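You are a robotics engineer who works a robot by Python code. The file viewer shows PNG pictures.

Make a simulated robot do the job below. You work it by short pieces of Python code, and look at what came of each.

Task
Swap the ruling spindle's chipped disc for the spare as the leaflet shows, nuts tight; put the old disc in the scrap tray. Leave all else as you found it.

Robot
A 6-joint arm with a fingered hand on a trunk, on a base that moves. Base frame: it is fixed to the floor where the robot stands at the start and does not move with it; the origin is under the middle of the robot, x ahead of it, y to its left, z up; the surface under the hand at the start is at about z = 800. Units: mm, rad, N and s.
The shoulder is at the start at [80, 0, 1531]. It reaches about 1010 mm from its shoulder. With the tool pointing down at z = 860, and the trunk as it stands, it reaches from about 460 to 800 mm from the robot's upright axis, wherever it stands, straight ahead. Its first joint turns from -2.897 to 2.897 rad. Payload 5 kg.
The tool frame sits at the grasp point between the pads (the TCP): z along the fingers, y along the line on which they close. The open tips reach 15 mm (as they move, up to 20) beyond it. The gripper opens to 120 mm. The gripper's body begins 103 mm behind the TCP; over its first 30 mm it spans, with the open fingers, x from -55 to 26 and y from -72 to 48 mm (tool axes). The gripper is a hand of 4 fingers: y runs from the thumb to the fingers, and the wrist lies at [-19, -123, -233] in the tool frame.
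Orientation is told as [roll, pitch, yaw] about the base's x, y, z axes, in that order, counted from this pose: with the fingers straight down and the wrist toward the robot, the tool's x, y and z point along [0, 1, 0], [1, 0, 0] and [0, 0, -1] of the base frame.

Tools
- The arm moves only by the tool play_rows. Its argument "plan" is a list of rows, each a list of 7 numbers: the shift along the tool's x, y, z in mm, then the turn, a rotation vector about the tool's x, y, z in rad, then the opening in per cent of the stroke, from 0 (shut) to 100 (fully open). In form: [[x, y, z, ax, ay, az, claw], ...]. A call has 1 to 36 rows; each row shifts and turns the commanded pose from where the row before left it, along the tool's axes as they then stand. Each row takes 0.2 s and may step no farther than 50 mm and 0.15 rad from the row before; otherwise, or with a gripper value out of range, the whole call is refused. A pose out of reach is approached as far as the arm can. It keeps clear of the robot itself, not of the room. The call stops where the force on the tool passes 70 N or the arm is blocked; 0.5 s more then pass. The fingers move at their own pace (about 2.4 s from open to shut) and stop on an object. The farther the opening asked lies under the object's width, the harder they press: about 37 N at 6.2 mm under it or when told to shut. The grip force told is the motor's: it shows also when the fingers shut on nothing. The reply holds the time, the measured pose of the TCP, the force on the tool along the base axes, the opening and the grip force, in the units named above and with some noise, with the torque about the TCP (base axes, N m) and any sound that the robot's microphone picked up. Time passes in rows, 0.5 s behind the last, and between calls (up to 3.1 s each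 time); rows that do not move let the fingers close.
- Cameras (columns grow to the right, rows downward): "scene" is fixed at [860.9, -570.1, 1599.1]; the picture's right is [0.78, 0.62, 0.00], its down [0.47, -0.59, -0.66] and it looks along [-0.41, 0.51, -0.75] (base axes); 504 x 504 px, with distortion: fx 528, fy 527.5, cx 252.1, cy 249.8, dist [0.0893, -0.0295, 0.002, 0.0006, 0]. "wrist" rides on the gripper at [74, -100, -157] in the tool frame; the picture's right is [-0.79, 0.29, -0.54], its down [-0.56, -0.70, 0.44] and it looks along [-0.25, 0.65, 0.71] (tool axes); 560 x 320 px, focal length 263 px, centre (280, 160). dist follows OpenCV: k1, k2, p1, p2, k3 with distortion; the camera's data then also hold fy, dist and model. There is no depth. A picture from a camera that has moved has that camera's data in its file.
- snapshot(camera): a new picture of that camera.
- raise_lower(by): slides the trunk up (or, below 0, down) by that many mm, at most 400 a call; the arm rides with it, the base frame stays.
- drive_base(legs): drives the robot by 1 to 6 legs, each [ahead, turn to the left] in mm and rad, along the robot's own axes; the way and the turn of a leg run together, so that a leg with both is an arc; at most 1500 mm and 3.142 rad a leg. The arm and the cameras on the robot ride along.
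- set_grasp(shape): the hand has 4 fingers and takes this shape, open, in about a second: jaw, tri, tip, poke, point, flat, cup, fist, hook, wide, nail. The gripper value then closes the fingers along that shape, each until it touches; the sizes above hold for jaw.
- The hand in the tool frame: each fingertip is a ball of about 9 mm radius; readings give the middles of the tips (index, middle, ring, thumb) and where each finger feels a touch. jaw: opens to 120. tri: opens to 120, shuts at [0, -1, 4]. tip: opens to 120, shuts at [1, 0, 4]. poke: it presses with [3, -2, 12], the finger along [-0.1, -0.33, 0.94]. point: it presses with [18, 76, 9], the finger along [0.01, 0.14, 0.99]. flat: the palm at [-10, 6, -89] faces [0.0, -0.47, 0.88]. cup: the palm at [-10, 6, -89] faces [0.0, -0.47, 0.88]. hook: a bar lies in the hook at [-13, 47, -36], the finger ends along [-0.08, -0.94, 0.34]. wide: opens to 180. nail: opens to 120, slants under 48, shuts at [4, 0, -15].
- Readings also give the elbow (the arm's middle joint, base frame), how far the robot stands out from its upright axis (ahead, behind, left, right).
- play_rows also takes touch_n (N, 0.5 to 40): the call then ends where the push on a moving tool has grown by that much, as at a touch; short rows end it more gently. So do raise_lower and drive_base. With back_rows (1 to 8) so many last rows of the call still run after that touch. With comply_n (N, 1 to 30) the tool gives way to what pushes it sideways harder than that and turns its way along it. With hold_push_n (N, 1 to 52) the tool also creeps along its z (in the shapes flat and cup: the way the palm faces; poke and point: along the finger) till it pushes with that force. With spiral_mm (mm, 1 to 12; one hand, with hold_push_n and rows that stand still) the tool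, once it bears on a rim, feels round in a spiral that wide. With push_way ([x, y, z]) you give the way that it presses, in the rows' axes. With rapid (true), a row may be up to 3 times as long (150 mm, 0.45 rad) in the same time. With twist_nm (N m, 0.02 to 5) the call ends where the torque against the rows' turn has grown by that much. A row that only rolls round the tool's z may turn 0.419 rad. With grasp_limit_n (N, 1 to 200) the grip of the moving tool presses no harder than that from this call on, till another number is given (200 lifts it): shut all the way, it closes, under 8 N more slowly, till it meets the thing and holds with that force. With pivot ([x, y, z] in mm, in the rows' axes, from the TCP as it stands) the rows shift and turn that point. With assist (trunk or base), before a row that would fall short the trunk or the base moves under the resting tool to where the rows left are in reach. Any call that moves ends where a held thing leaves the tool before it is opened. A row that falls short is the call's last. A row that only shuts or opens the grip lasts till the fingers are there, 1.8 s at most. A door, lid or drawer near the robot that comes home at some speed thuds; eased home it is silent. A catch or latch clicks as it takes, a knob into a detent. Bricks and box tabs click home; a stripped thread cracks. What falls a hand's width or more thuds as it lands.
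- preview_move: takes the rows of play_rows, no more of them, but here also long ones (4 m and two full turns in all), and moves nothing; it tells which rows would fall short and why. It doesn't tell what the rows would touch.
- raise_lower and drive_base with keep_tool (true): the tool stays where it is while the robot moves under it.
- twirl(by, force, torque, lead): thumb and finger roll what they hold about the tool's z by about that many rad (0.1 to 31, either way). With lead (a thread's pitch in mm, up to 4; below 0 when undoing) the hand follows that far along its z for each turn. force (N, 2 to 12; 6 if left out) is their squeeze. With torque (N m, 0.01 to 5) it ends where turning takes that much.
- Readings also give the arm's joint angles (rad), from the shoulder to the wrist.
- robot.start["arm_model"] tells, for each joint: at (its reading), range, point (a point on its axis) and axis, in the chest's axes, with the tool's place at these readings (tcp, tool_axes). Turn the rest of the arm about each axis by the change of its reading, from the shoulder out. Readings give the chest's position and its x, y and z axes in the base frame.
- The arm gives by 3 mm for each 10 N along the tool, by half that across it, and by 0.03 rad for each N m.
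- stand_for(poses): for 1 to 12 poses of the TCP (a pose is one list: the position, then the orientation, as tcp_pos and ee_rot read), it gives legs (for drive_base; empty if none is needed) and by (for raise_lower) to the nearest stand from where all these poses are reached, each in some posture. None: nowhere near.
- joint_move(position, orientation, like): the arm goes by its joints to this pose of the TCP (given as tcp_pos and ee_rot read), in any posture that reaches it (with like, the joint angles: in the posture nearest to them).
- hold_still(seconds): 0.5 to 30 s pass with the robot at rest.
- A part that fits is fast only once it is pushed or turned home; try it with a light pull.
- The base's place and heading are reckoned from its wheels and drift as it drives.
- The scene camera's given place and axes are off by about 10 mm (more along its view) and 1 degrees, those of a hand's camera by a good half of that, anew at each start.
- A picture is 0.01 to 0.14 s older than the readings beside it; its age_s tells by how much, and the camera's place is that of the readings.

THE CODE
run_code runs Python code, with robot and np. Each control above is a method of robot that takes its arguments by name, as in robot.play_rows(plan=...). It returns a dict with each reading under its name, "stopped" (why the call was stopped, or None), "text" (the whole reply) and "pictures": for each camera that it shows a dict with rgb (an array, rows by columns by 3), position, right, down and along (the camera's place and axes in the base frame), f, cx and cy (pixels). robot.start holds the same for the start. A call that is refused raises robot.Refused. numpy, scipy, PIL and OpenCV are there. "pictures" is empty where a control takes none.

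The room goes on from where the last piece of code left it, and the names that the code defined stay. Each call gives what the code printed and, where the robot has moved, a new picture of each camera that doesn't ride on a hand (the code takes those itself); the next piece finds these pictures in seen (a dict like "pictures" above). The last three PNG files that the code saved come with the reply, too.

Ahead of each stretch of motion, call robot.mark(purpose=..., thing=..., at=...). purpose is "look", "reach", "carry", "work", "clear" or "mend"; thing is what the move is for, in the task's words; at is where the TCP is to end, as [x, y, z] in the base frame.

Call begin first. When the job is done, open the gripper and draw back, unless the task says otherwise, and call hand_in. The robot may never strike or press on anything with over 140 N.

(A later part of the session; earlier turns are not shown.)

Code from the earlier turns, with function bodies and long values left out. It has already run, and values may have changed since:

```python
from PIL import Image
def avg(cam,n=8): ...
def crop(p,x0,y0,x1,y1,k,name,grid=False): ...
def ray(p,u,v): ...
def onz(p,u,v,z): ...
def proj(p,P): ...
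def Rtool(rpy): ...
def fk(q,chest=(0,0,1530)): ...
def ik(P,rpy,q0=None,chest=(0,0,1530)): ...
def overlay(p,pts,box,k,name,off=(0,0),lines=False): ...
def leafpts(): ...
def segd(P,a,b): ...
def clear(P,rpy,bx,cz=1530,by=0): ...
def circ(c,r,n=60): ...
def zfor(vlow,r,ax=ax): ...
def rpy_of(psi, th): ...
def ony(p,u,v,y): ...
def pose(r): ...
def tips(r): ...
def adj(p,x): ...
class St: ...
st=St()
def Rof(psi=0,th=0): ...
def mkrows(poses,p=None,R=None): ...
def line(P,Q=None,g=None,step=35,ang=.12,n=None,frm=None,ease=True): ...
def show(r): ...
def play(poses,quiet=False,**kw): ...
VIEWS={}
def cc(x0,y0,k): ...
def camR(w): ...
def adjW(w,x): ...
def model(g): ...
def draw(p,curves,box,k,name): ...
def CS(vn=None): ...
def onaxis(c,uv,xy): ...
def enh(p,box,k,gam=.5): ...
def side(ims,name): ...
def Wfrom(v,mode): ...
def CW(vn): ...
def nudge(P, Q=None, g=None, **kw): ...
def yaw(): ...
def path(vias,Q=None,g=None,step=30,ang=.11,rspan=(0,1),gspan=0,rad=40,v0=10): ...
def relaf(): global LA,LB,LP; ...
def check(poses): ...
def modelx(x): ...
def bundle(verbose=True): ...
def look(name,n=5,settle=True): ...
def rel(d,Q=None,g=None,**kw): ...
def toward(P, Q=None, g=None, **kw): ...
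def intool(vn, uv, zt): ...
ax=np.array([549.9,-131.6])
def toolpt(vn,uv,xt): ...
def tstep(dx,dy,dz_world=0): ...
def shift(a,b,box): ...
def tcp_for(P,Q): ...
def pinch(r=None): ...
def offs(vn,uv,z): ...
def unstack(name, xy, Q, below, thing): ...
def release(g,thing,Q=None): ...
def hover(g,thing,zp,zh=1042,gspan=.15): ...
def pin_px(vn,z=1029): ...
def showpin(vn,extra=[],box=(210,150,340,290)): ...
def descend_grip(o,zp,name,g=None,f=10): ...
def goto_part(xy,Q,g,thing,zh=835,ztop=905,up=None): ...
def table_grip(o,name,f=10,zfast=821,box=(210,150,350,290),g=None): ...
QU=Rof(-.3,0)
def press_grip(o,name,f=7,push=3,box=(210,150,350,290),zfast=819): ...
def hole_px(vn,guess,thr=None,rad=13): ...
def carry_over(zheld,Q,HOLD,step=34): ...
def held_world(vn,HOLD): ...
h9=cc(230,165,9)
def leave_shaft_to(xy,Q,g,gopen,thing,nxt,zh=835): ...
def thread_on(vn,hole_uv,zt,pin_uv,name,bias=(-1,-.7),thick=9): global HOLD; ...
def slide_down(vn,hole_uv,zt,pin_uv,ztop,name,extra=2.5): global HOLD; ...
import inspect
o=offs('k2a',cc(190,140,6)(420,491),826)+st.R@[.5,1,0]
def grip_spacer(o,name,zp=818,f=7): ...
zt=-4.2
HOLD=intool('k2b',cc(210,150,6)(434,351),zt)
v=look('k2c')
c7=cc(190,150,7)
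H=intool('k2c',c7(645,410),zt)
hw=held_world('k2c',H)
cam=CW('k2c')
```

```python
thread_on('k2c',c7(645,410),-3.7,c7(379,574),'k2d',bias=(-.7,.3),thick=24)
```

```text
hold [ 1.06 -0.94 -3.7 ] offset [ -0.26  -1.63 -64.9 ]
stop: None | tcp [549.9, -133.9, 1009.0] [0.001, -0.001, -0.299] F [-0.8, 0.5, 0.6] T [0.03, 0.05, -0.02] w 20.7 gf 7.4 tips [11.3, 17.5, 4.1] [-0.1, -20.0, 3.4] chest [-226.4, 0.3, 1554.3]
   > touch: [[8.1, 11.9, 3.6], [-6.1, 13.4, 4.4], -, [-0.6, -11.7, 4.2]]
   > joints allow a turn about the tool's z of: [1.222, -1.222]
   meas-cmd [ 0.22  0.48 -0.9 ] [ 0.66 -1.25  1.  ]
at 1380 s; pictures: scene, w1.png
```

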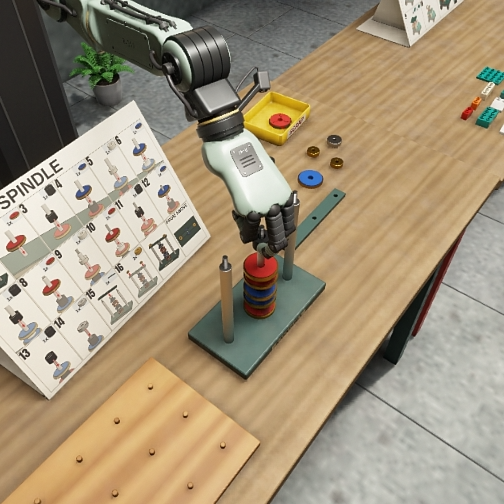

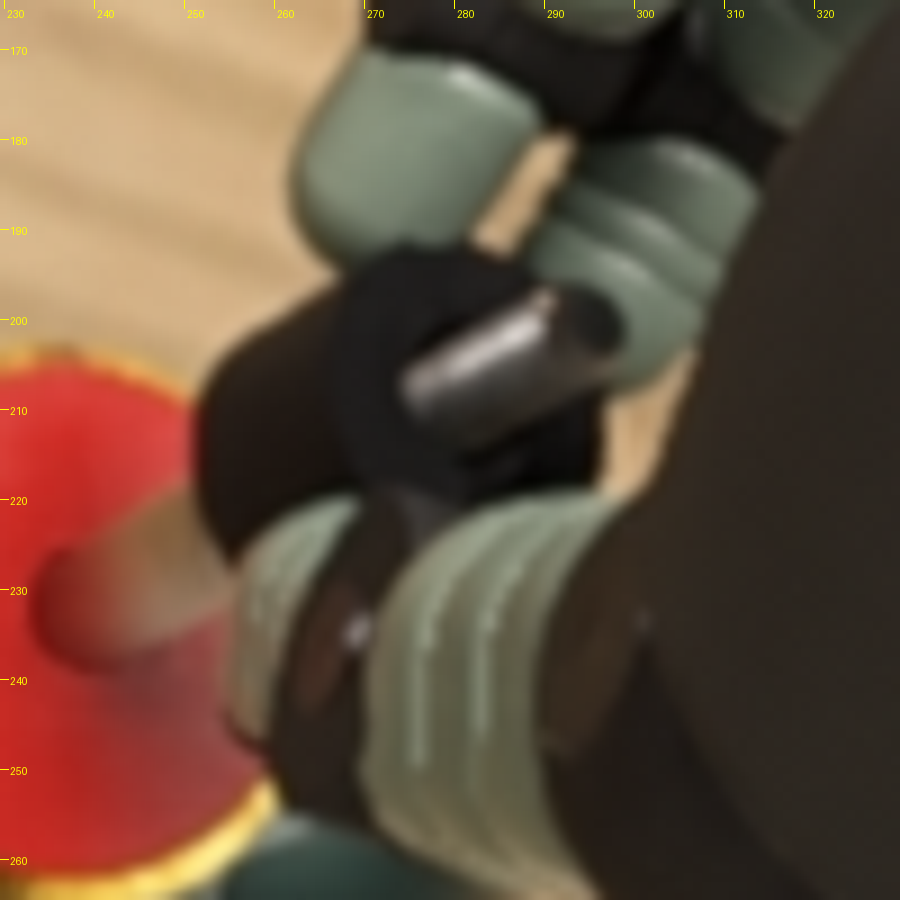

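```python
slide_down('k2d',c7(645,410),-3.7,h9(587,318),964,'k2e')
```

```text
hold [ 1.06 -0.94 -3.7 ] offset [ 0.37  0.2  16.3 ]
stop: stopped in row 6: the force on the tool changed by as much as was asked; the commanded pose now lies on the row's line, as far along as the tool got | tcp [550.0, -133.2, 998.3] [0.001, 0.001, -0.299] F [-1.8, 2.4, 0.2] T [0.04, 0.06, 0.01] w 21.0 gf 7.1 tips [11.3, 17.5, 4.1] [-0.6, -21.0, 1.9] chest [-226.2, 0.3, 1554.3]
   > touch: [[8.0, 11.0, 4.0], [-6.2, 13.1, 3.9], -, [0.2, -12.7, 4.4]]
   > joints allow a turn about the tool's z of: [1.222, -1.047]
   > stopped in row 6: the force on the tool changed by as much as was asked; the commanded pose now lies on the row's line, as far along as the tool got
   meas-cmd [0. 0. 0.] [0. 0. 0.]
top of part at 1002.0001175198483
at 1382 s; pictures: scene, w1.png
```

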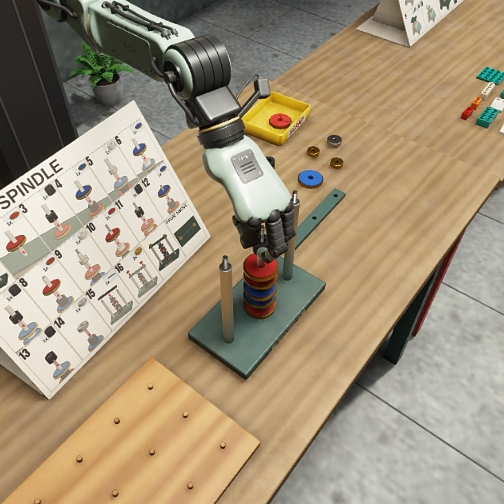

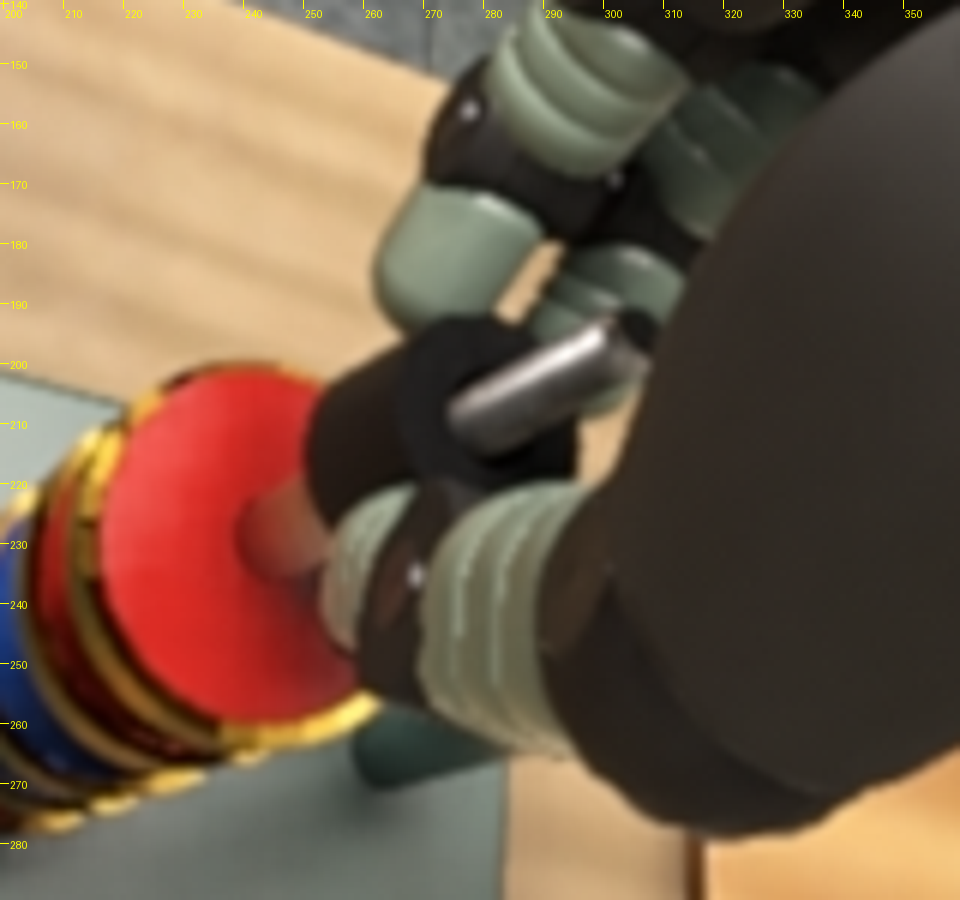

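```python
p0=st.p+[-.7,.9,0];dz=964-2.5-1002
ps=line(p0+[0,0,-3],step=3);ps+=line(p0+[0,0,dz+10],frm=ps[-1],step=5);ps+=line(p0+[0,0,dz],frm=ps[-1],step=2)
r=play(ps,touch_n=4);print('top',pose(r)[0][2]+3.7)
v=look('k2f',settle=False);crop(v['W'],200,140,360,290,6,'w1.png',True)
```

```text
stop: stopped in row 13: the force on the tool changed by as much as was asked; the commanded pose now lies on the row's line, as far along as the tool got | tcp [548.9, -132.8, 957.4] [0.001, -0.001, -0.299] F [0.1, 0.0, -0.1] T [-0.03, -0.01, -0.01] w 16.6 gf 6.6 tips [11.3, 14.8, 3.6] [-0.3, -16.6, 3.4] chest [-226.1, 0.1, 1554.2]
   > touch: [[8.9, 11.0, 3.8], [-5.7, 14.2, 12.9], -, [-0.6, -12.1, 2.9]]
   > joints allow a turn about the tool's z of: [1.047, -0.873]
   > stopped in row 13: the force on the tool changed by as much as was asked; the commanded pose now lies on the row's line, as far along as the tool got
   meas-cmd [0. 0. 0.] [0. 0. 0.]
top 961.1
at 1385 s; pictures: scene, w1.png
```

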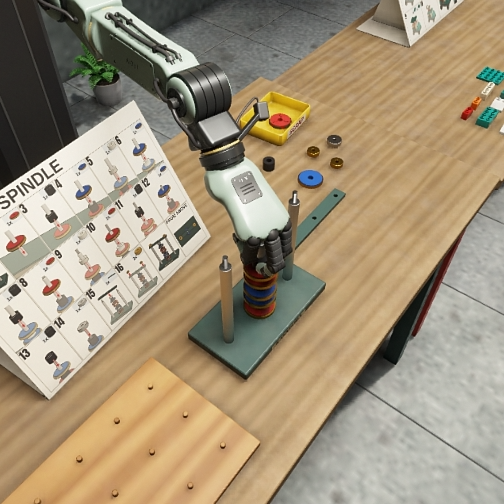

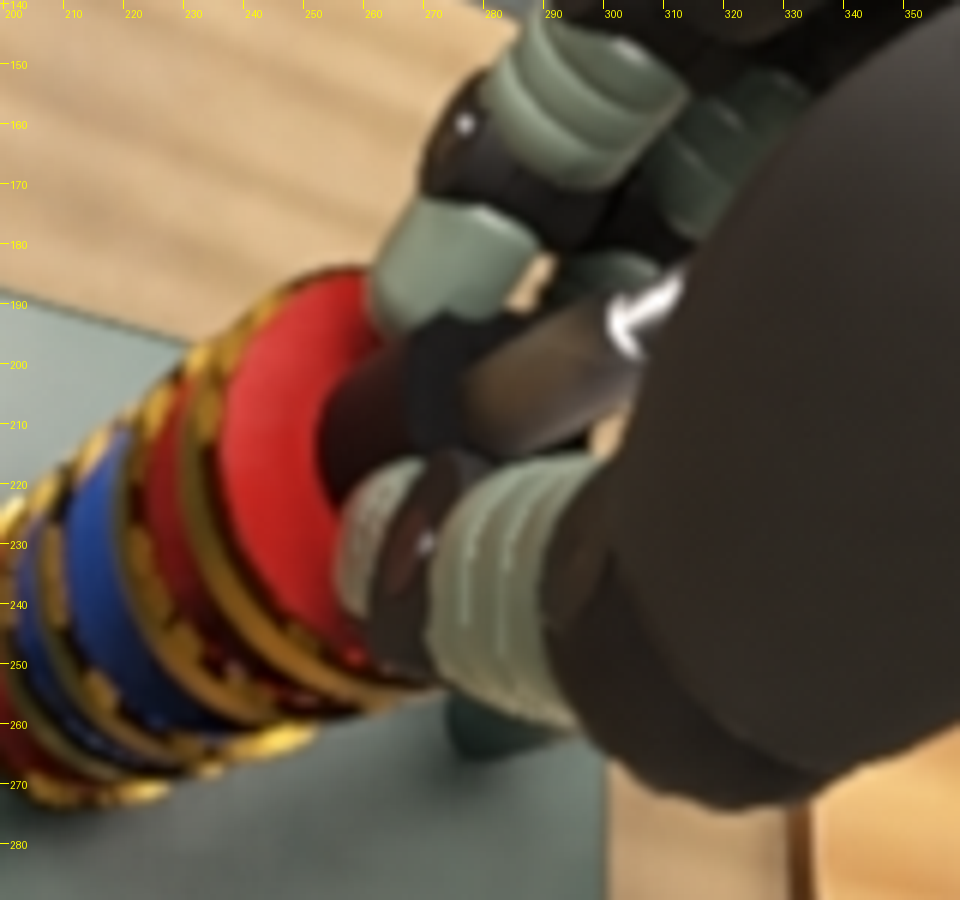

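```python
leave_shaft_to([421,222],QU,57,34,'black spacer','blue disc',zh=833)
v=look('b6a');crop(v['W'],190,140,350,300,6,'w1.png',True);print(pinch())
crop(v['S'],220,200,320,340,6,'s1.png')
```

```text
16 rows; leaflet clearance 158 ik 0.0 every row is in reach
stop: None | tcp [421.2, 222.0, 840.6] [0.001, -0.001, -0.299] F [-0.2, -0.9, -0.1] T [0.01, 0.0, 0.0] w 66.6 gf 0.1 tips [11.3, 42.6, 5.4] [-0.2, -43.2, 4.2] chest [-226.1, 0.1, 1554.3]
   > joints allow a turn about the tool's z of: [0.524, -1.571]
   meas-cmd [0.35 0.48 3.6 ] [ 0.66 -1.25  1.  ]
[421.85 222.78 836.3 ]
at 1392 s; pictures: scene, w1.png, s1.png
```

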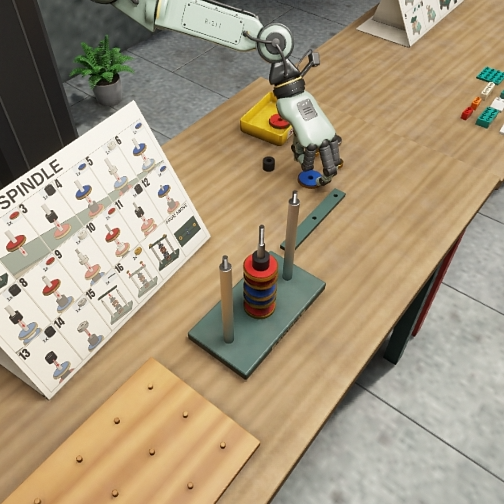

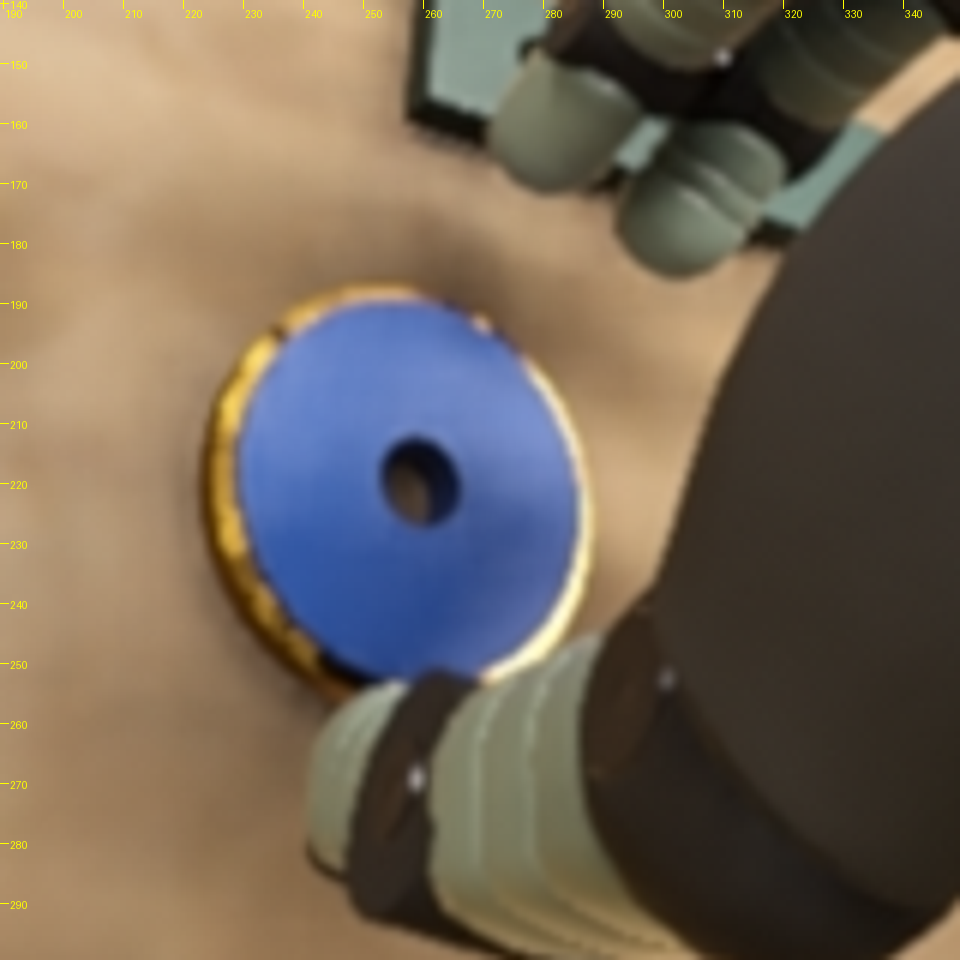

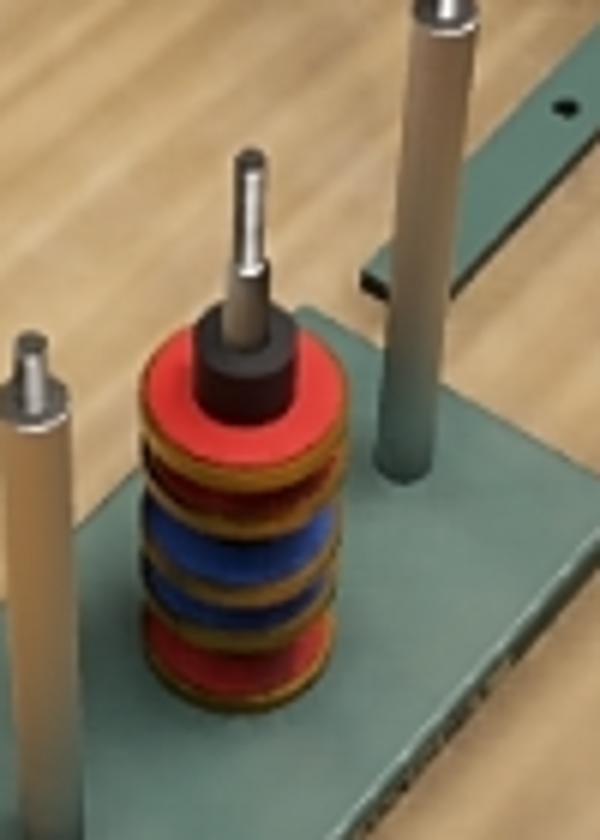

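```python
o=offs('b6a',cc(190,140,6)(421,481),811)+st.R@[.5,1,0];print(o)
press_grip(o,'b6b',f=7,push=3)
```

```text
[  1.45   0.75 -25.3 ]
stop: stopped in row 7: the force on the tool changed by as much as was asked; the commanded pose now lies on the row's line, as far along as the tool got | tcp [421.8, 223.2, 814.3] [0.001, -0.001, -0.299] F [0.8, -0.1, 0.2] T [0.01, -0.03, -0.01] w 68.8 gf 0.1 tips [12.7, 42.6, 5.0] [0.5, -45.2, 3.8] chest [-225.9, 0.2, 1554.2]
   > touch: [[16.7, 46.0, 15.3], -, -, -]
   > joints allow a turn about the tool's z of: [0.349, -1.396]
   > stopped in row 7: the force on the tool changed by as much as was asked; the commanded pose now lies on the row's line, as far along as the tool got
   meas-cmd [0. 0. 0.] [0. 0. 0.]
stop: None | tcp [421.9, 223.2, 814.3] [0.003, -0.002, -0.299] F [0.3, -1.0, 4.6] T [0.08, -0.01, 0.01] w 48.1 gf 7.3 tips [11.6, 30.7, 5.0] [-0.1, -37.4, 3.9] chest [-225.9, -0.8, 1554.6]
   > mean force: [0.08, 0.07, 2.83]
   > touch: [[11.3, 28.1, 9.7], [-7.9, 26.1, 5.1], -, [0.4, -31.8, 6.8]]
   > joints allow a turn about the tool's z of: [0.349, -1.396]
   meas-cmd [0. 0. 0.] [0. 0. 0.]
pinch [422.06 223.69 810.3 ] [[11.6, 30.7, 5.0], [-11.6, 32.1, 4.4], [-32.8, -8.1, -72.4], [-0.1, -37.4, 3.9]]
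at 1398 s; pictures: scene, w1.png
```

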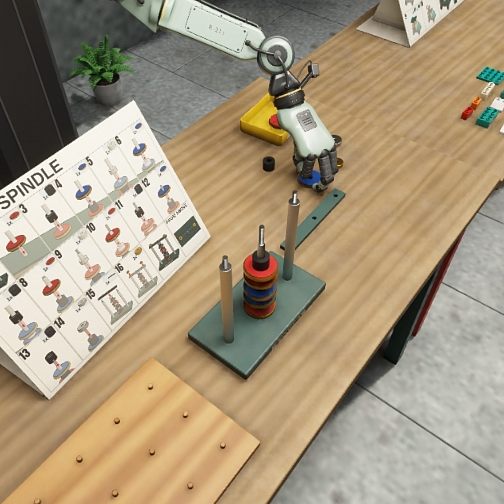

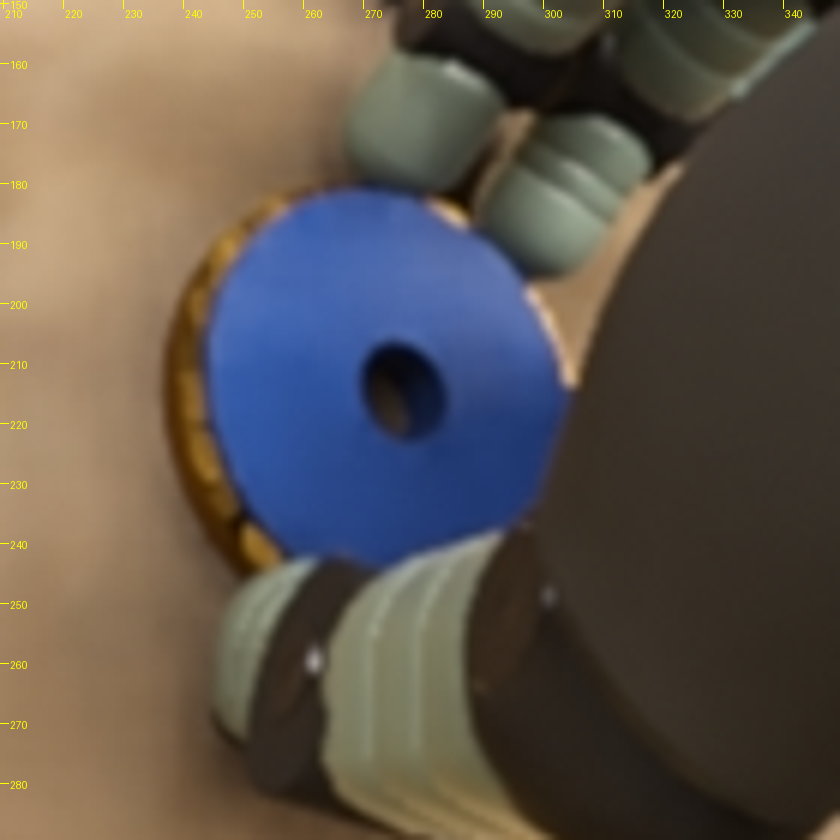

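```python
robot.mark(purpose='carry',thing='blue disc',at=[*map(float,ax),978.])
r=play(rel([0,0,14],step=5))
v=look('b6c',n=2,settle=False);uv,ar=hole_px('b6c',(276.8,214.6));print(uv,ar,hole_px('b6b',(276.8,214.6)))
HOLD=intool('b6c',cc(210,150,6)(404,391),4.5);print(HOLD)
if 45<r['width' if 'width' in r else [k for k in r if 'open' in k][0]]<50 and np.hypot(uv[0]-276.8,uv[1]-214.6)<3:
    carry_over(1096,QU,HOLD)
    v=look('b6d');crop(v['W'],190,150,340,290,7,'w1.png',True)
else: crop(v['W'],190,150,340,290,7,'w1.png',True)
```

```text
stop: None | tcp [422.9, 221.8, 827.9] [0.001, -0.001, -0.299] F [0.9, -0.2, -0.8] T [-0.01, -0.01, -0.01] w 48.3 gf 7.0 tips [11.6, 30.7, 5.0] [-0.1, -37.4, 3.9] chest [-225.6, -0.6, 1552.7]
   > touch: [[8.2, 25.6, 5.0], [-7.6, 26.6, 5.0], -, [-0.7, -29.6, 5.9]]
   > joints allow a turn about the tool's z of: [0.524, -1.571]
   meas-cmd [ 0.6  -0.47 -0.4 ] [ 0.66 -1.25  1.  ]
(276.47810083677575, 215.05666772587648) 196.6875 ((277.00407531228944, 215.21718369356762), 200.96875)
[-0.72 -2.57  4.5 ]
Traceback (most recent call last):
  File "code105", line 5, in <module>
    if 45<r['width' if 'width' in r else [k for k in r if 'open' in k][0]]<50 and np.hypot(uv[0]-276.8,uv[1]-214.6)<3:
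                                         ~~~~~~~~~~~~~~~~~~~~~~~~~~~~~^^^
IndexError: list index out of range
at 1399 s; pictures: scene
```

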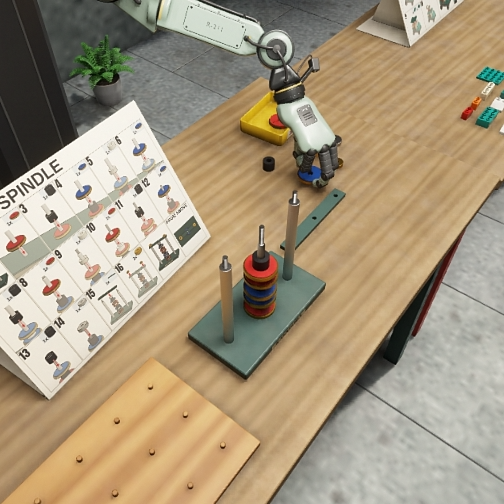

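```python
print(list(r.keys()))
carry_over(1096,QU,HOLD)
v=look('b6d');crop(v['W'],190,150,340,290,7,'w1.png',True);print(hole_px('b6d',(276.8,214.6)))
```

```text
['stopped', 'text', 't', 'tcp_pos', 'ee_rot', 'contact_force', 'torque', 'gripper_width', 'gripper_force', 'shape', 'fingertips', 'touch', 'joint angles', 'elbow', "joints allow a turn about the tool's z of", 'trunk travel left (down, up)', 'robot x, y, heading', 'stands out', 'chest position', 'chest axes', 'pictures']
19 rows; leaflet clearance 165 ik 0.0 every row is in reach
stop: None | tcp [554.7, -131.9, 1098.4] [0.001, 0.001, -0.299] F [-0.1, -0.6, -0.4] T [-0.01, -0.01, -0.01] w 47.7 gf 6.8 tips [11.6, 30.7, 5.0] [-1.3, -36.4, 3.0] chest [-225.7, -0.8, 1552.7]
   > touch: [[7.9, 25.2, 5.0], [-8.3, 25.9, 3.9], -, [-0.5, -28.5, 6.2]]
   > joints allow a turn about the tool's z of: [1.396, -1.396]
   meas-cmd [ 2.14 -0.23 -2.1 ] [1.25 0.66 1.  ]
((278.0196179837264, 214.37279340780583), 151.0625)
at 1403 s; pictures: scene, w1.png
```

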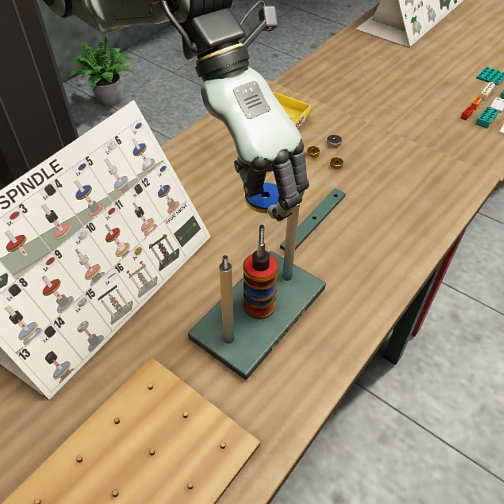

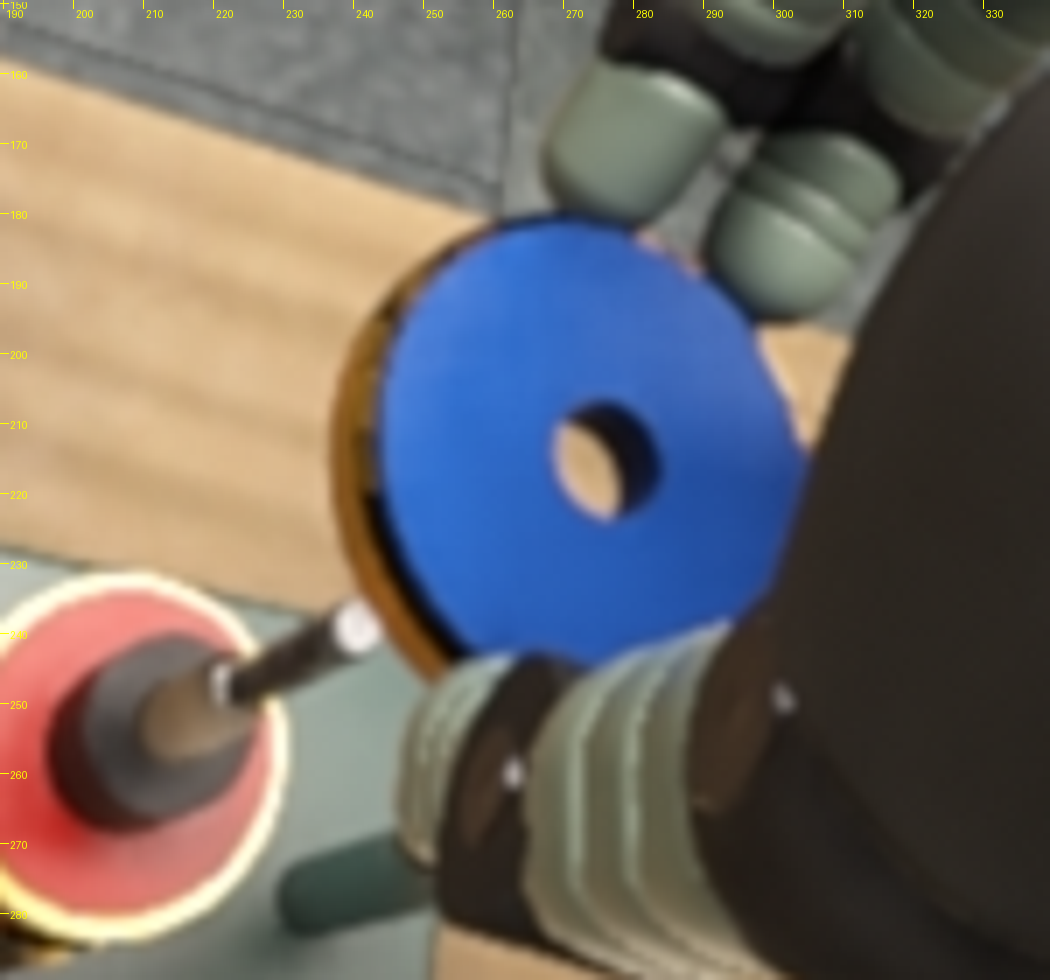

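```python
thread_on('b6d',c7(607,461),4.7,c7(357,628),'b6e',bias=(-.8,0))
```

```text
hold [-0.53 -3.21  4.7 ] offset [ -2.39  -2.15 -64.5 ]
stop: None | tcp [549.5, -133.0, 1019.6] [0.001, -0.001, -0.299] F [-0.2, -0.1, -1.2] T [0.0, -0.03, 0.03] w 47.6 gf 7.2 tips [11.6, 30.7, 5.0] [-0.5, -37.8, 3.6] chest [-225.5, -0.9, 1552.7]
   > touch: [[8.1, 25.8, 5.0], [-8.4, 24.9, 5.2], -, [0.2, -29.4, 6.2]]
   > joints allow a turn about the tool's z of: [1.222, -1.222]
   meas-cmd [ 0.12  0.82 -1.4 ] [ 0.66 -1.25  1.  ]
at 1407 s; pictures: scene, w1.png
```

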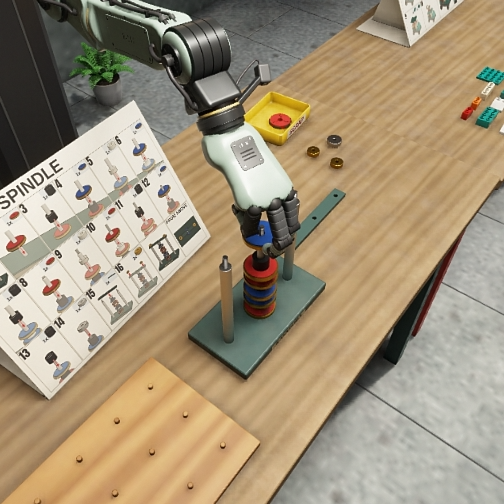

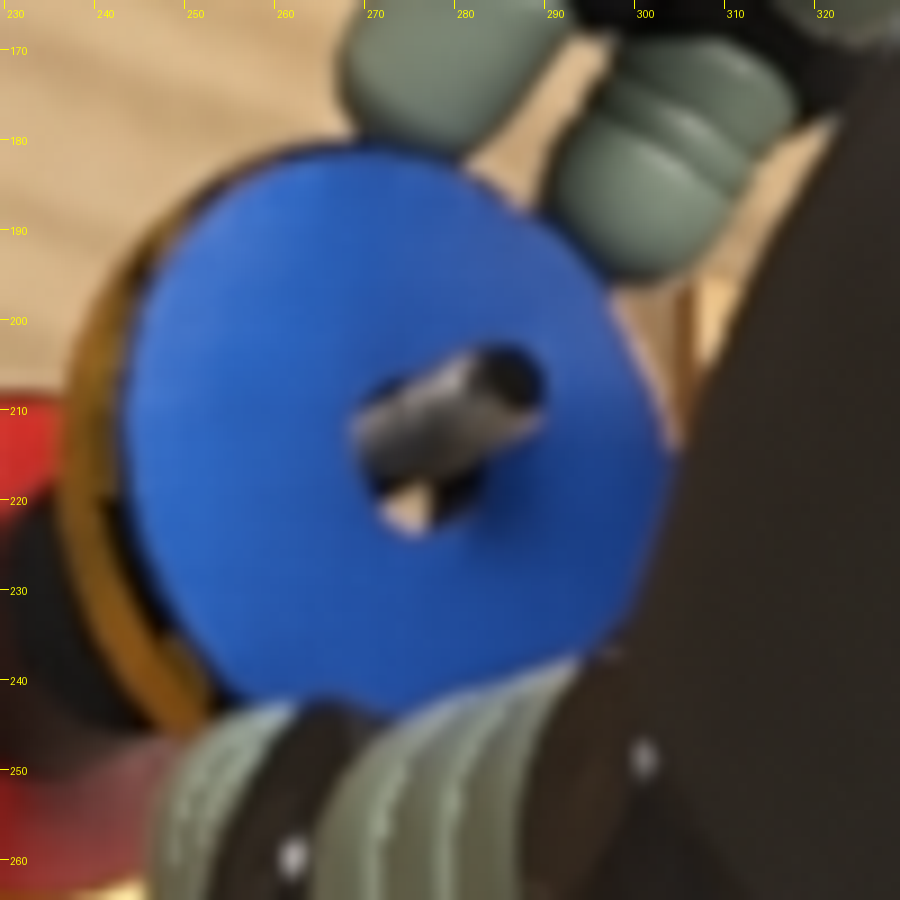

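```python
slide_down('b6e',h9(419,456),4.7,h9(505,378),973,'b6f')
```

```text
hold [-0.36 -3.14  4.7 ] offset [ 1.69  1.08 14.1 ]
stop: None | tcp [551.6, -132.9, 977.0] [0.001, -0.001, -0.299] F [0.4, -2.0, 1.7] T [0.0, 0.05, 0.0] w 47.6 gf 6.7 tips [11.6, 30.7, 5.0] [-0.5, -37.8, 3.6] chest [-225.8, -1.1, 1552.7]
   > touch: [[8.6, 24.6, 5.1], [-8.2, 24.3, 5.0], -, [0.3, -29.2, 6.0]]
   > joints allow a turn about the tool's z of: [1.047, -1.047]
   meas-cmd [ 0.54 -0.16  0.39] [ 0.66 -1.25  1.  ]
top of part at 972.2964962268733
at 1411 s; pictures: scene, w1.png
```

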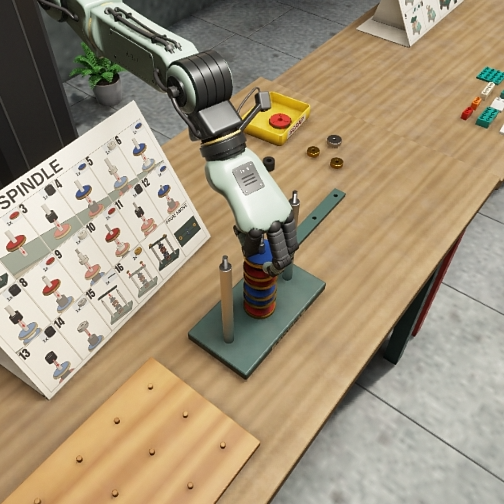

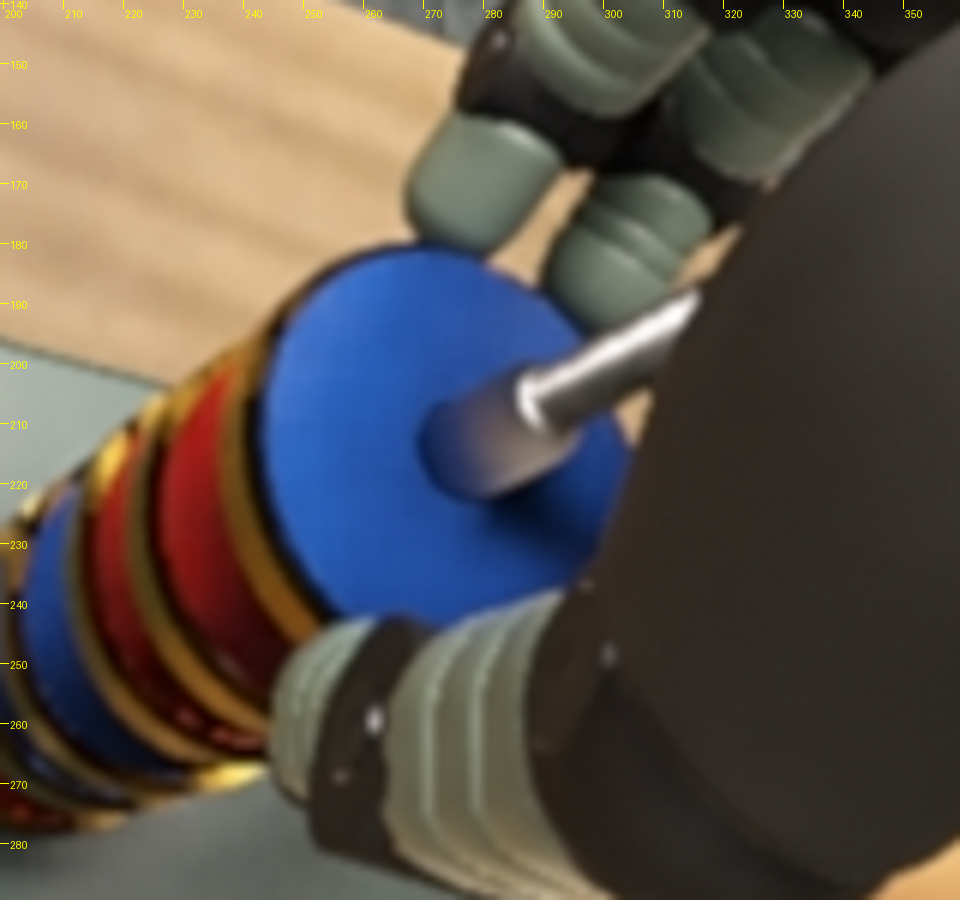

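```python
leave_shaft_to([321.5,201],QU,37,54,'blue disc','black spacer',zh=848)
v=look('k1a');crop(v['W'],190,140,350,300,6,'w1.png',True);print(pinch(),hole_px('k1a',(259,221),rad=10))
```

```text
16 rows; leaflet clearance 156 ik 0.0 every row is in reach
stop: None | tcp [322.6, 202.8, 850.3] [0.001, -0.001, -0.299] F [0.3, -0.5, 0.4] T [0.0, 0.03, 0.02] w 44.0 gf 0.1 tips [10.7, 30.6, 5.1] [0.1, -33.2, 3.9] chest [-225.7, -0.6, 1552.7]
   > joints allow a turn about the tool's z of: [1.571, -2.618]
   meas-cmd [ 1.25  2.28 -1.7 ] [ 0.66 -1.25  1.  ]
[322.55 203.18 846.5 ] ((262.37123489108654, 222.76293549221123), 161.15625)
at 1417 s; pictures: scene, w1.png
```

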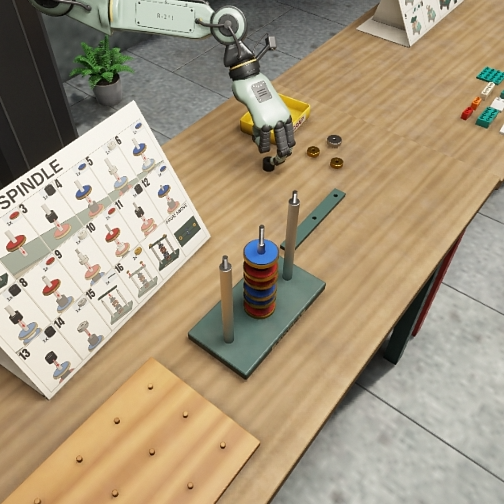

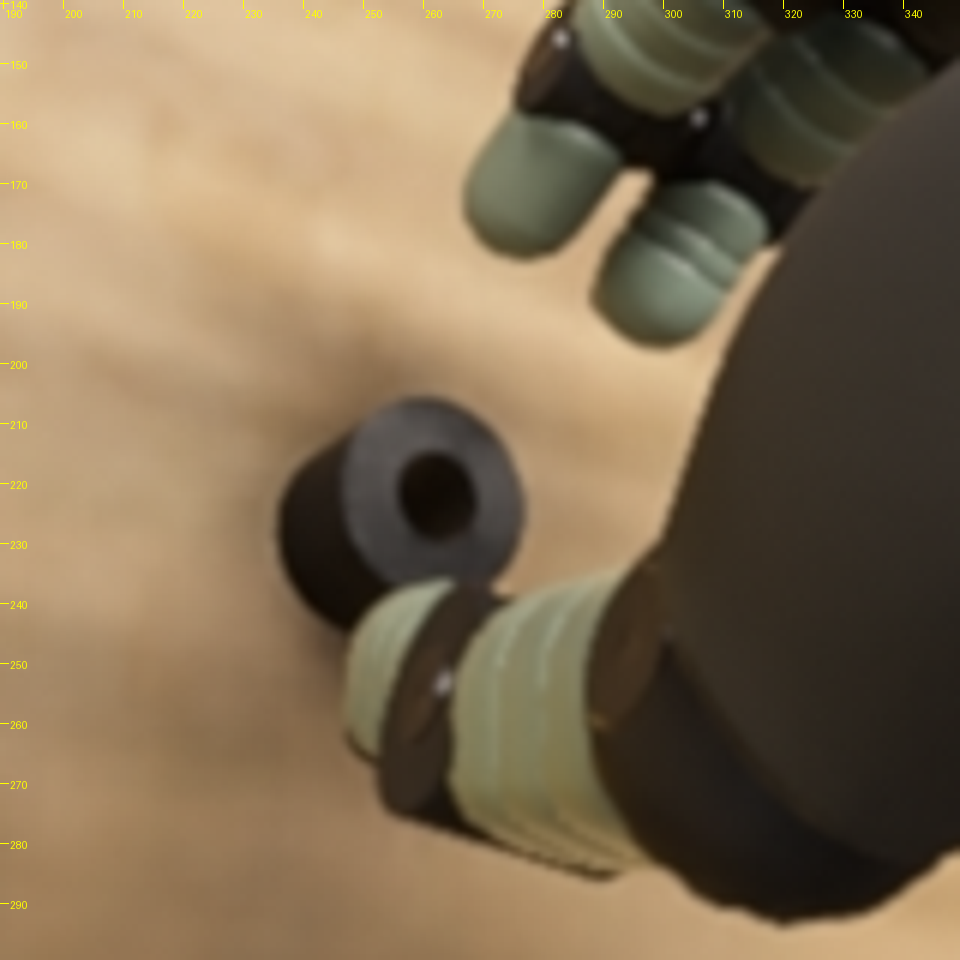

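```python
o=offs('k1a',cc(190,140,6)(438,496),825.5)+st.R@[.5,1,0];print(o)
grip_spacer(o,'k1b')
uv,ar=hole_px('k1b',(282,208),rad=10);print(uv,ar)
zt=pose(st.r)[0][2]-825.5
HOLD=intool('k1b',uv,zt);print(HOLD)
if 18<st.r['gripper_width']<24 and np.hypot(uv[0]-282,uv[1]-208)<3:
    robot.mark(purpose='carry',thing='black spacer',at=[*map(float,ax),993.])
    carry_over(1094,QU,HOLD)
    v=look('k1c');crop(v['W'],190,150,340,290,7,'w2.png',True)
```

```text
[ -1.7    0.25 -21.  ]
stop: None | tcp [318.8, 201.9, 822.4] [0.001, -0.001, -0.299] F [-0.2, 0.6, -0.4] T [-0.03, 0.02, 0.02] w 18.8 gf 6.9 tips [11.1, 16.6, 5.2] [-0.7, -21.6, 2.5] chest [-225.7, -0.7, 1552.7]
   > mean force: [-0.11, -0.09, 0.22]
   > touch: [[7.7, 11.0, 4.4], [-5.6, 11.6, 4.8], -, [0.3, -14.0, 2.8]]
   > joints allow a turn about the tool's z of: [1.222, -2.443]
   meas-cmd [-0.85  1.13 -1.1 ] [ 0.66 -1.25  1.  ]
pinch [318.95 202.38 818.4 ] [[11.1, 16.6, 5.2], [-11.0, 16.6, 4.9], [-32.3, -8.2, -72.8], [-0.7, -21.6, 2.5]]
(279.3257410636443, 209.9829337401918) 179.21875
[ 1.98 -2.92 -3.1 ]
at 1421 s; pictures: scene, w1.png
```

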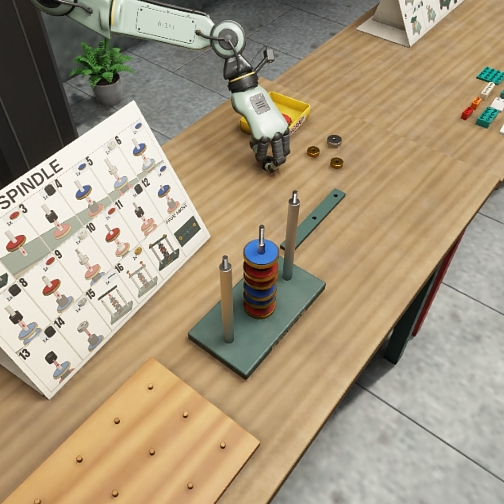

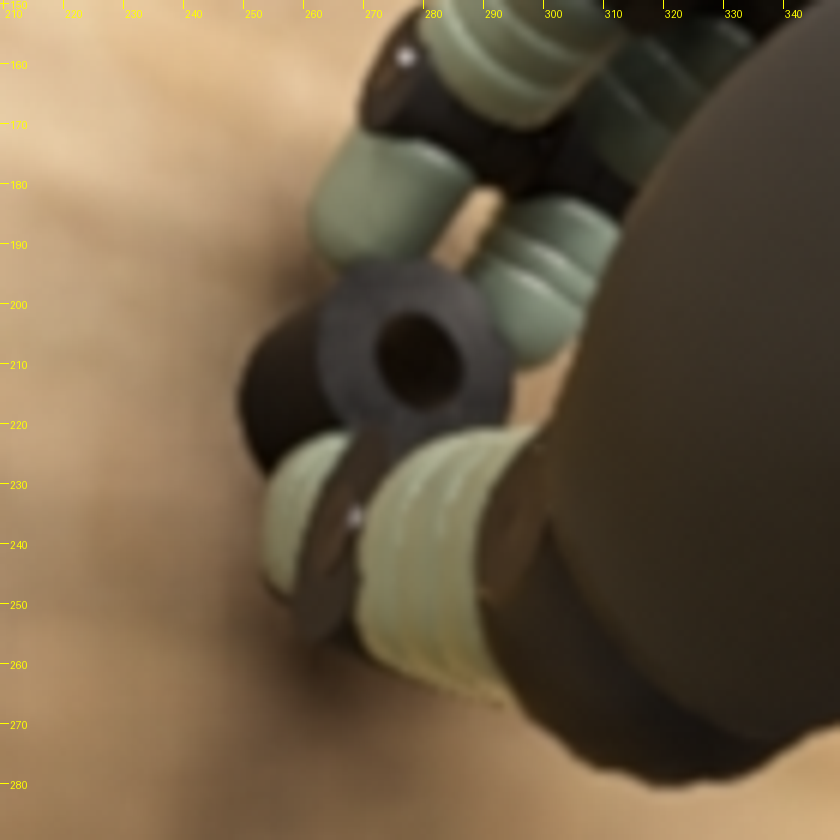

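```python
zt=-2.8
HOLD=intool('k1b',cc(210,150,6)(420,360),zt);print(HOLD)
robot.mark(purpose='carry',thing='black spacer',at=[*map(float,ax),993.])
carry_over(1094,QU,HOLD)
v=look('k1c');crop(v['W'],190,150,340,290,7,'w1.png',True)
```

```text
[ 1.85 -2.32 -2.8 ]
20 rows; leaflet clearance 159 ik 0.0 every row is in reach
stop: stopped in row 9: the held thing left the tool; the commanded pose is now the measured one | tcp [345.3, 151.3, 992.7] [0.004, 0.001, -0.295] F [-0.9, -0.1, -0.2] T [-0.02, -0.01, 0.04] w 6.1 gf 0.0 tips [11.8, 10.7, 4.9] [0.3, -15.4, 3.9] chest [-225.8, 1.0, 1553.6]
   > joints allow a turn about the tool's z of: [1.222, -2.618]
   > heard: thud
   > stopped in row 9: the held thing left the tool; the commanded pose is now the measured one
   meas-cmd [0. 0. 0.] [0. 0. 0.]
at 1424 s; pictures: scene, w1.png
```

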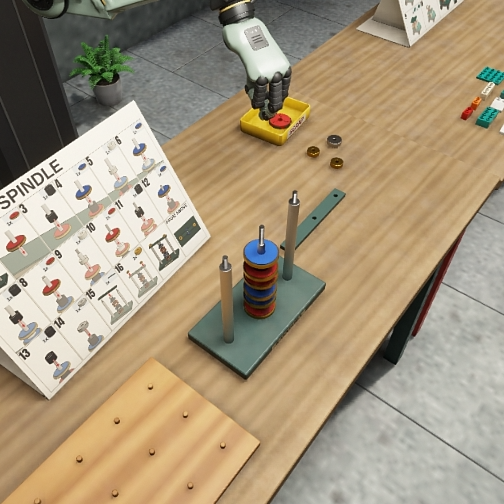

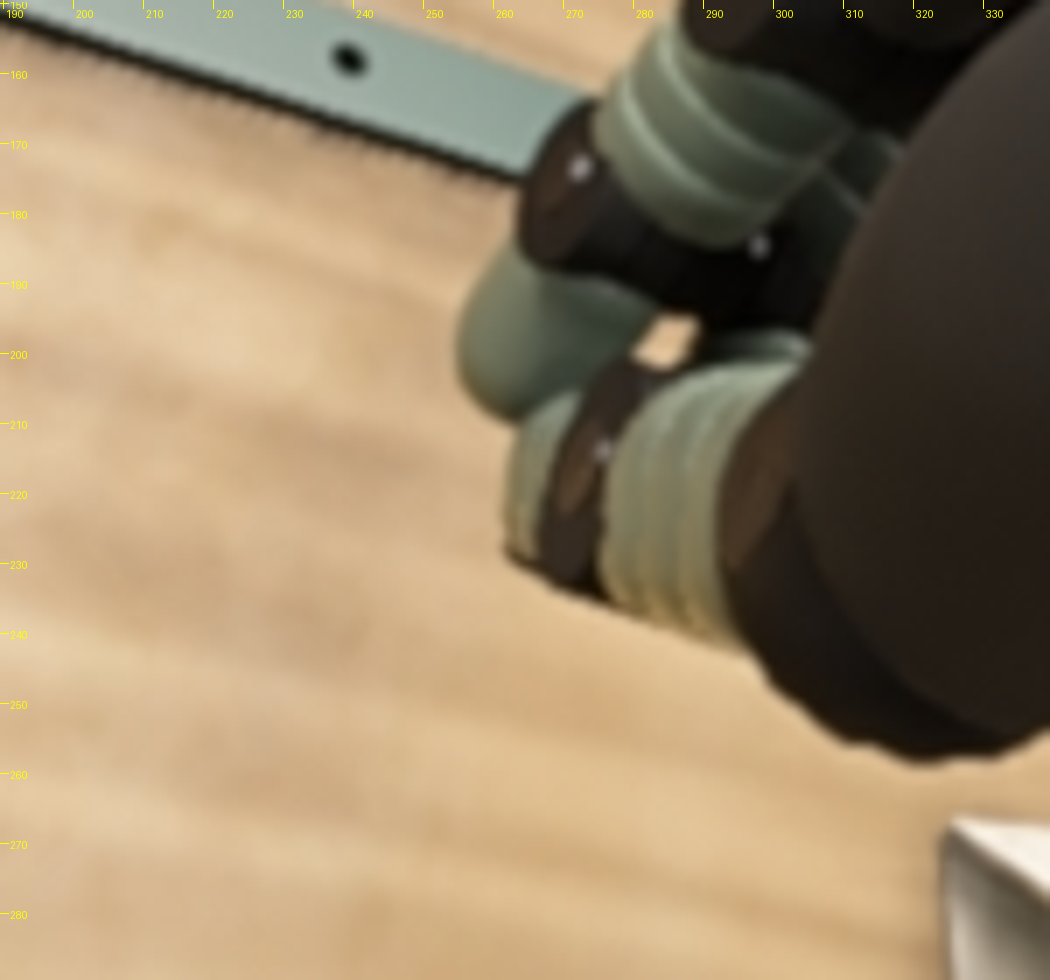

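```python
v=look('lost',n=8,settle=False)
crop(v['S'],0,0,504,504,2.5,'s1.png');crop(v['W'],0,0,560,320,2.6,'w1.png',True)
a=v['S']['rgb'].astype(float);b=VIEWS['k1a']['S']['rgb'].astype(float)
d=np.clip(np.abs(a-b).max(2)*4,0,255).astype(np.uint8);Image.fromarray(d).resize((1008,1008)).save('d.png')
```

```text
at 1425 s; pictures: s1.png, w1.png, d.png
```

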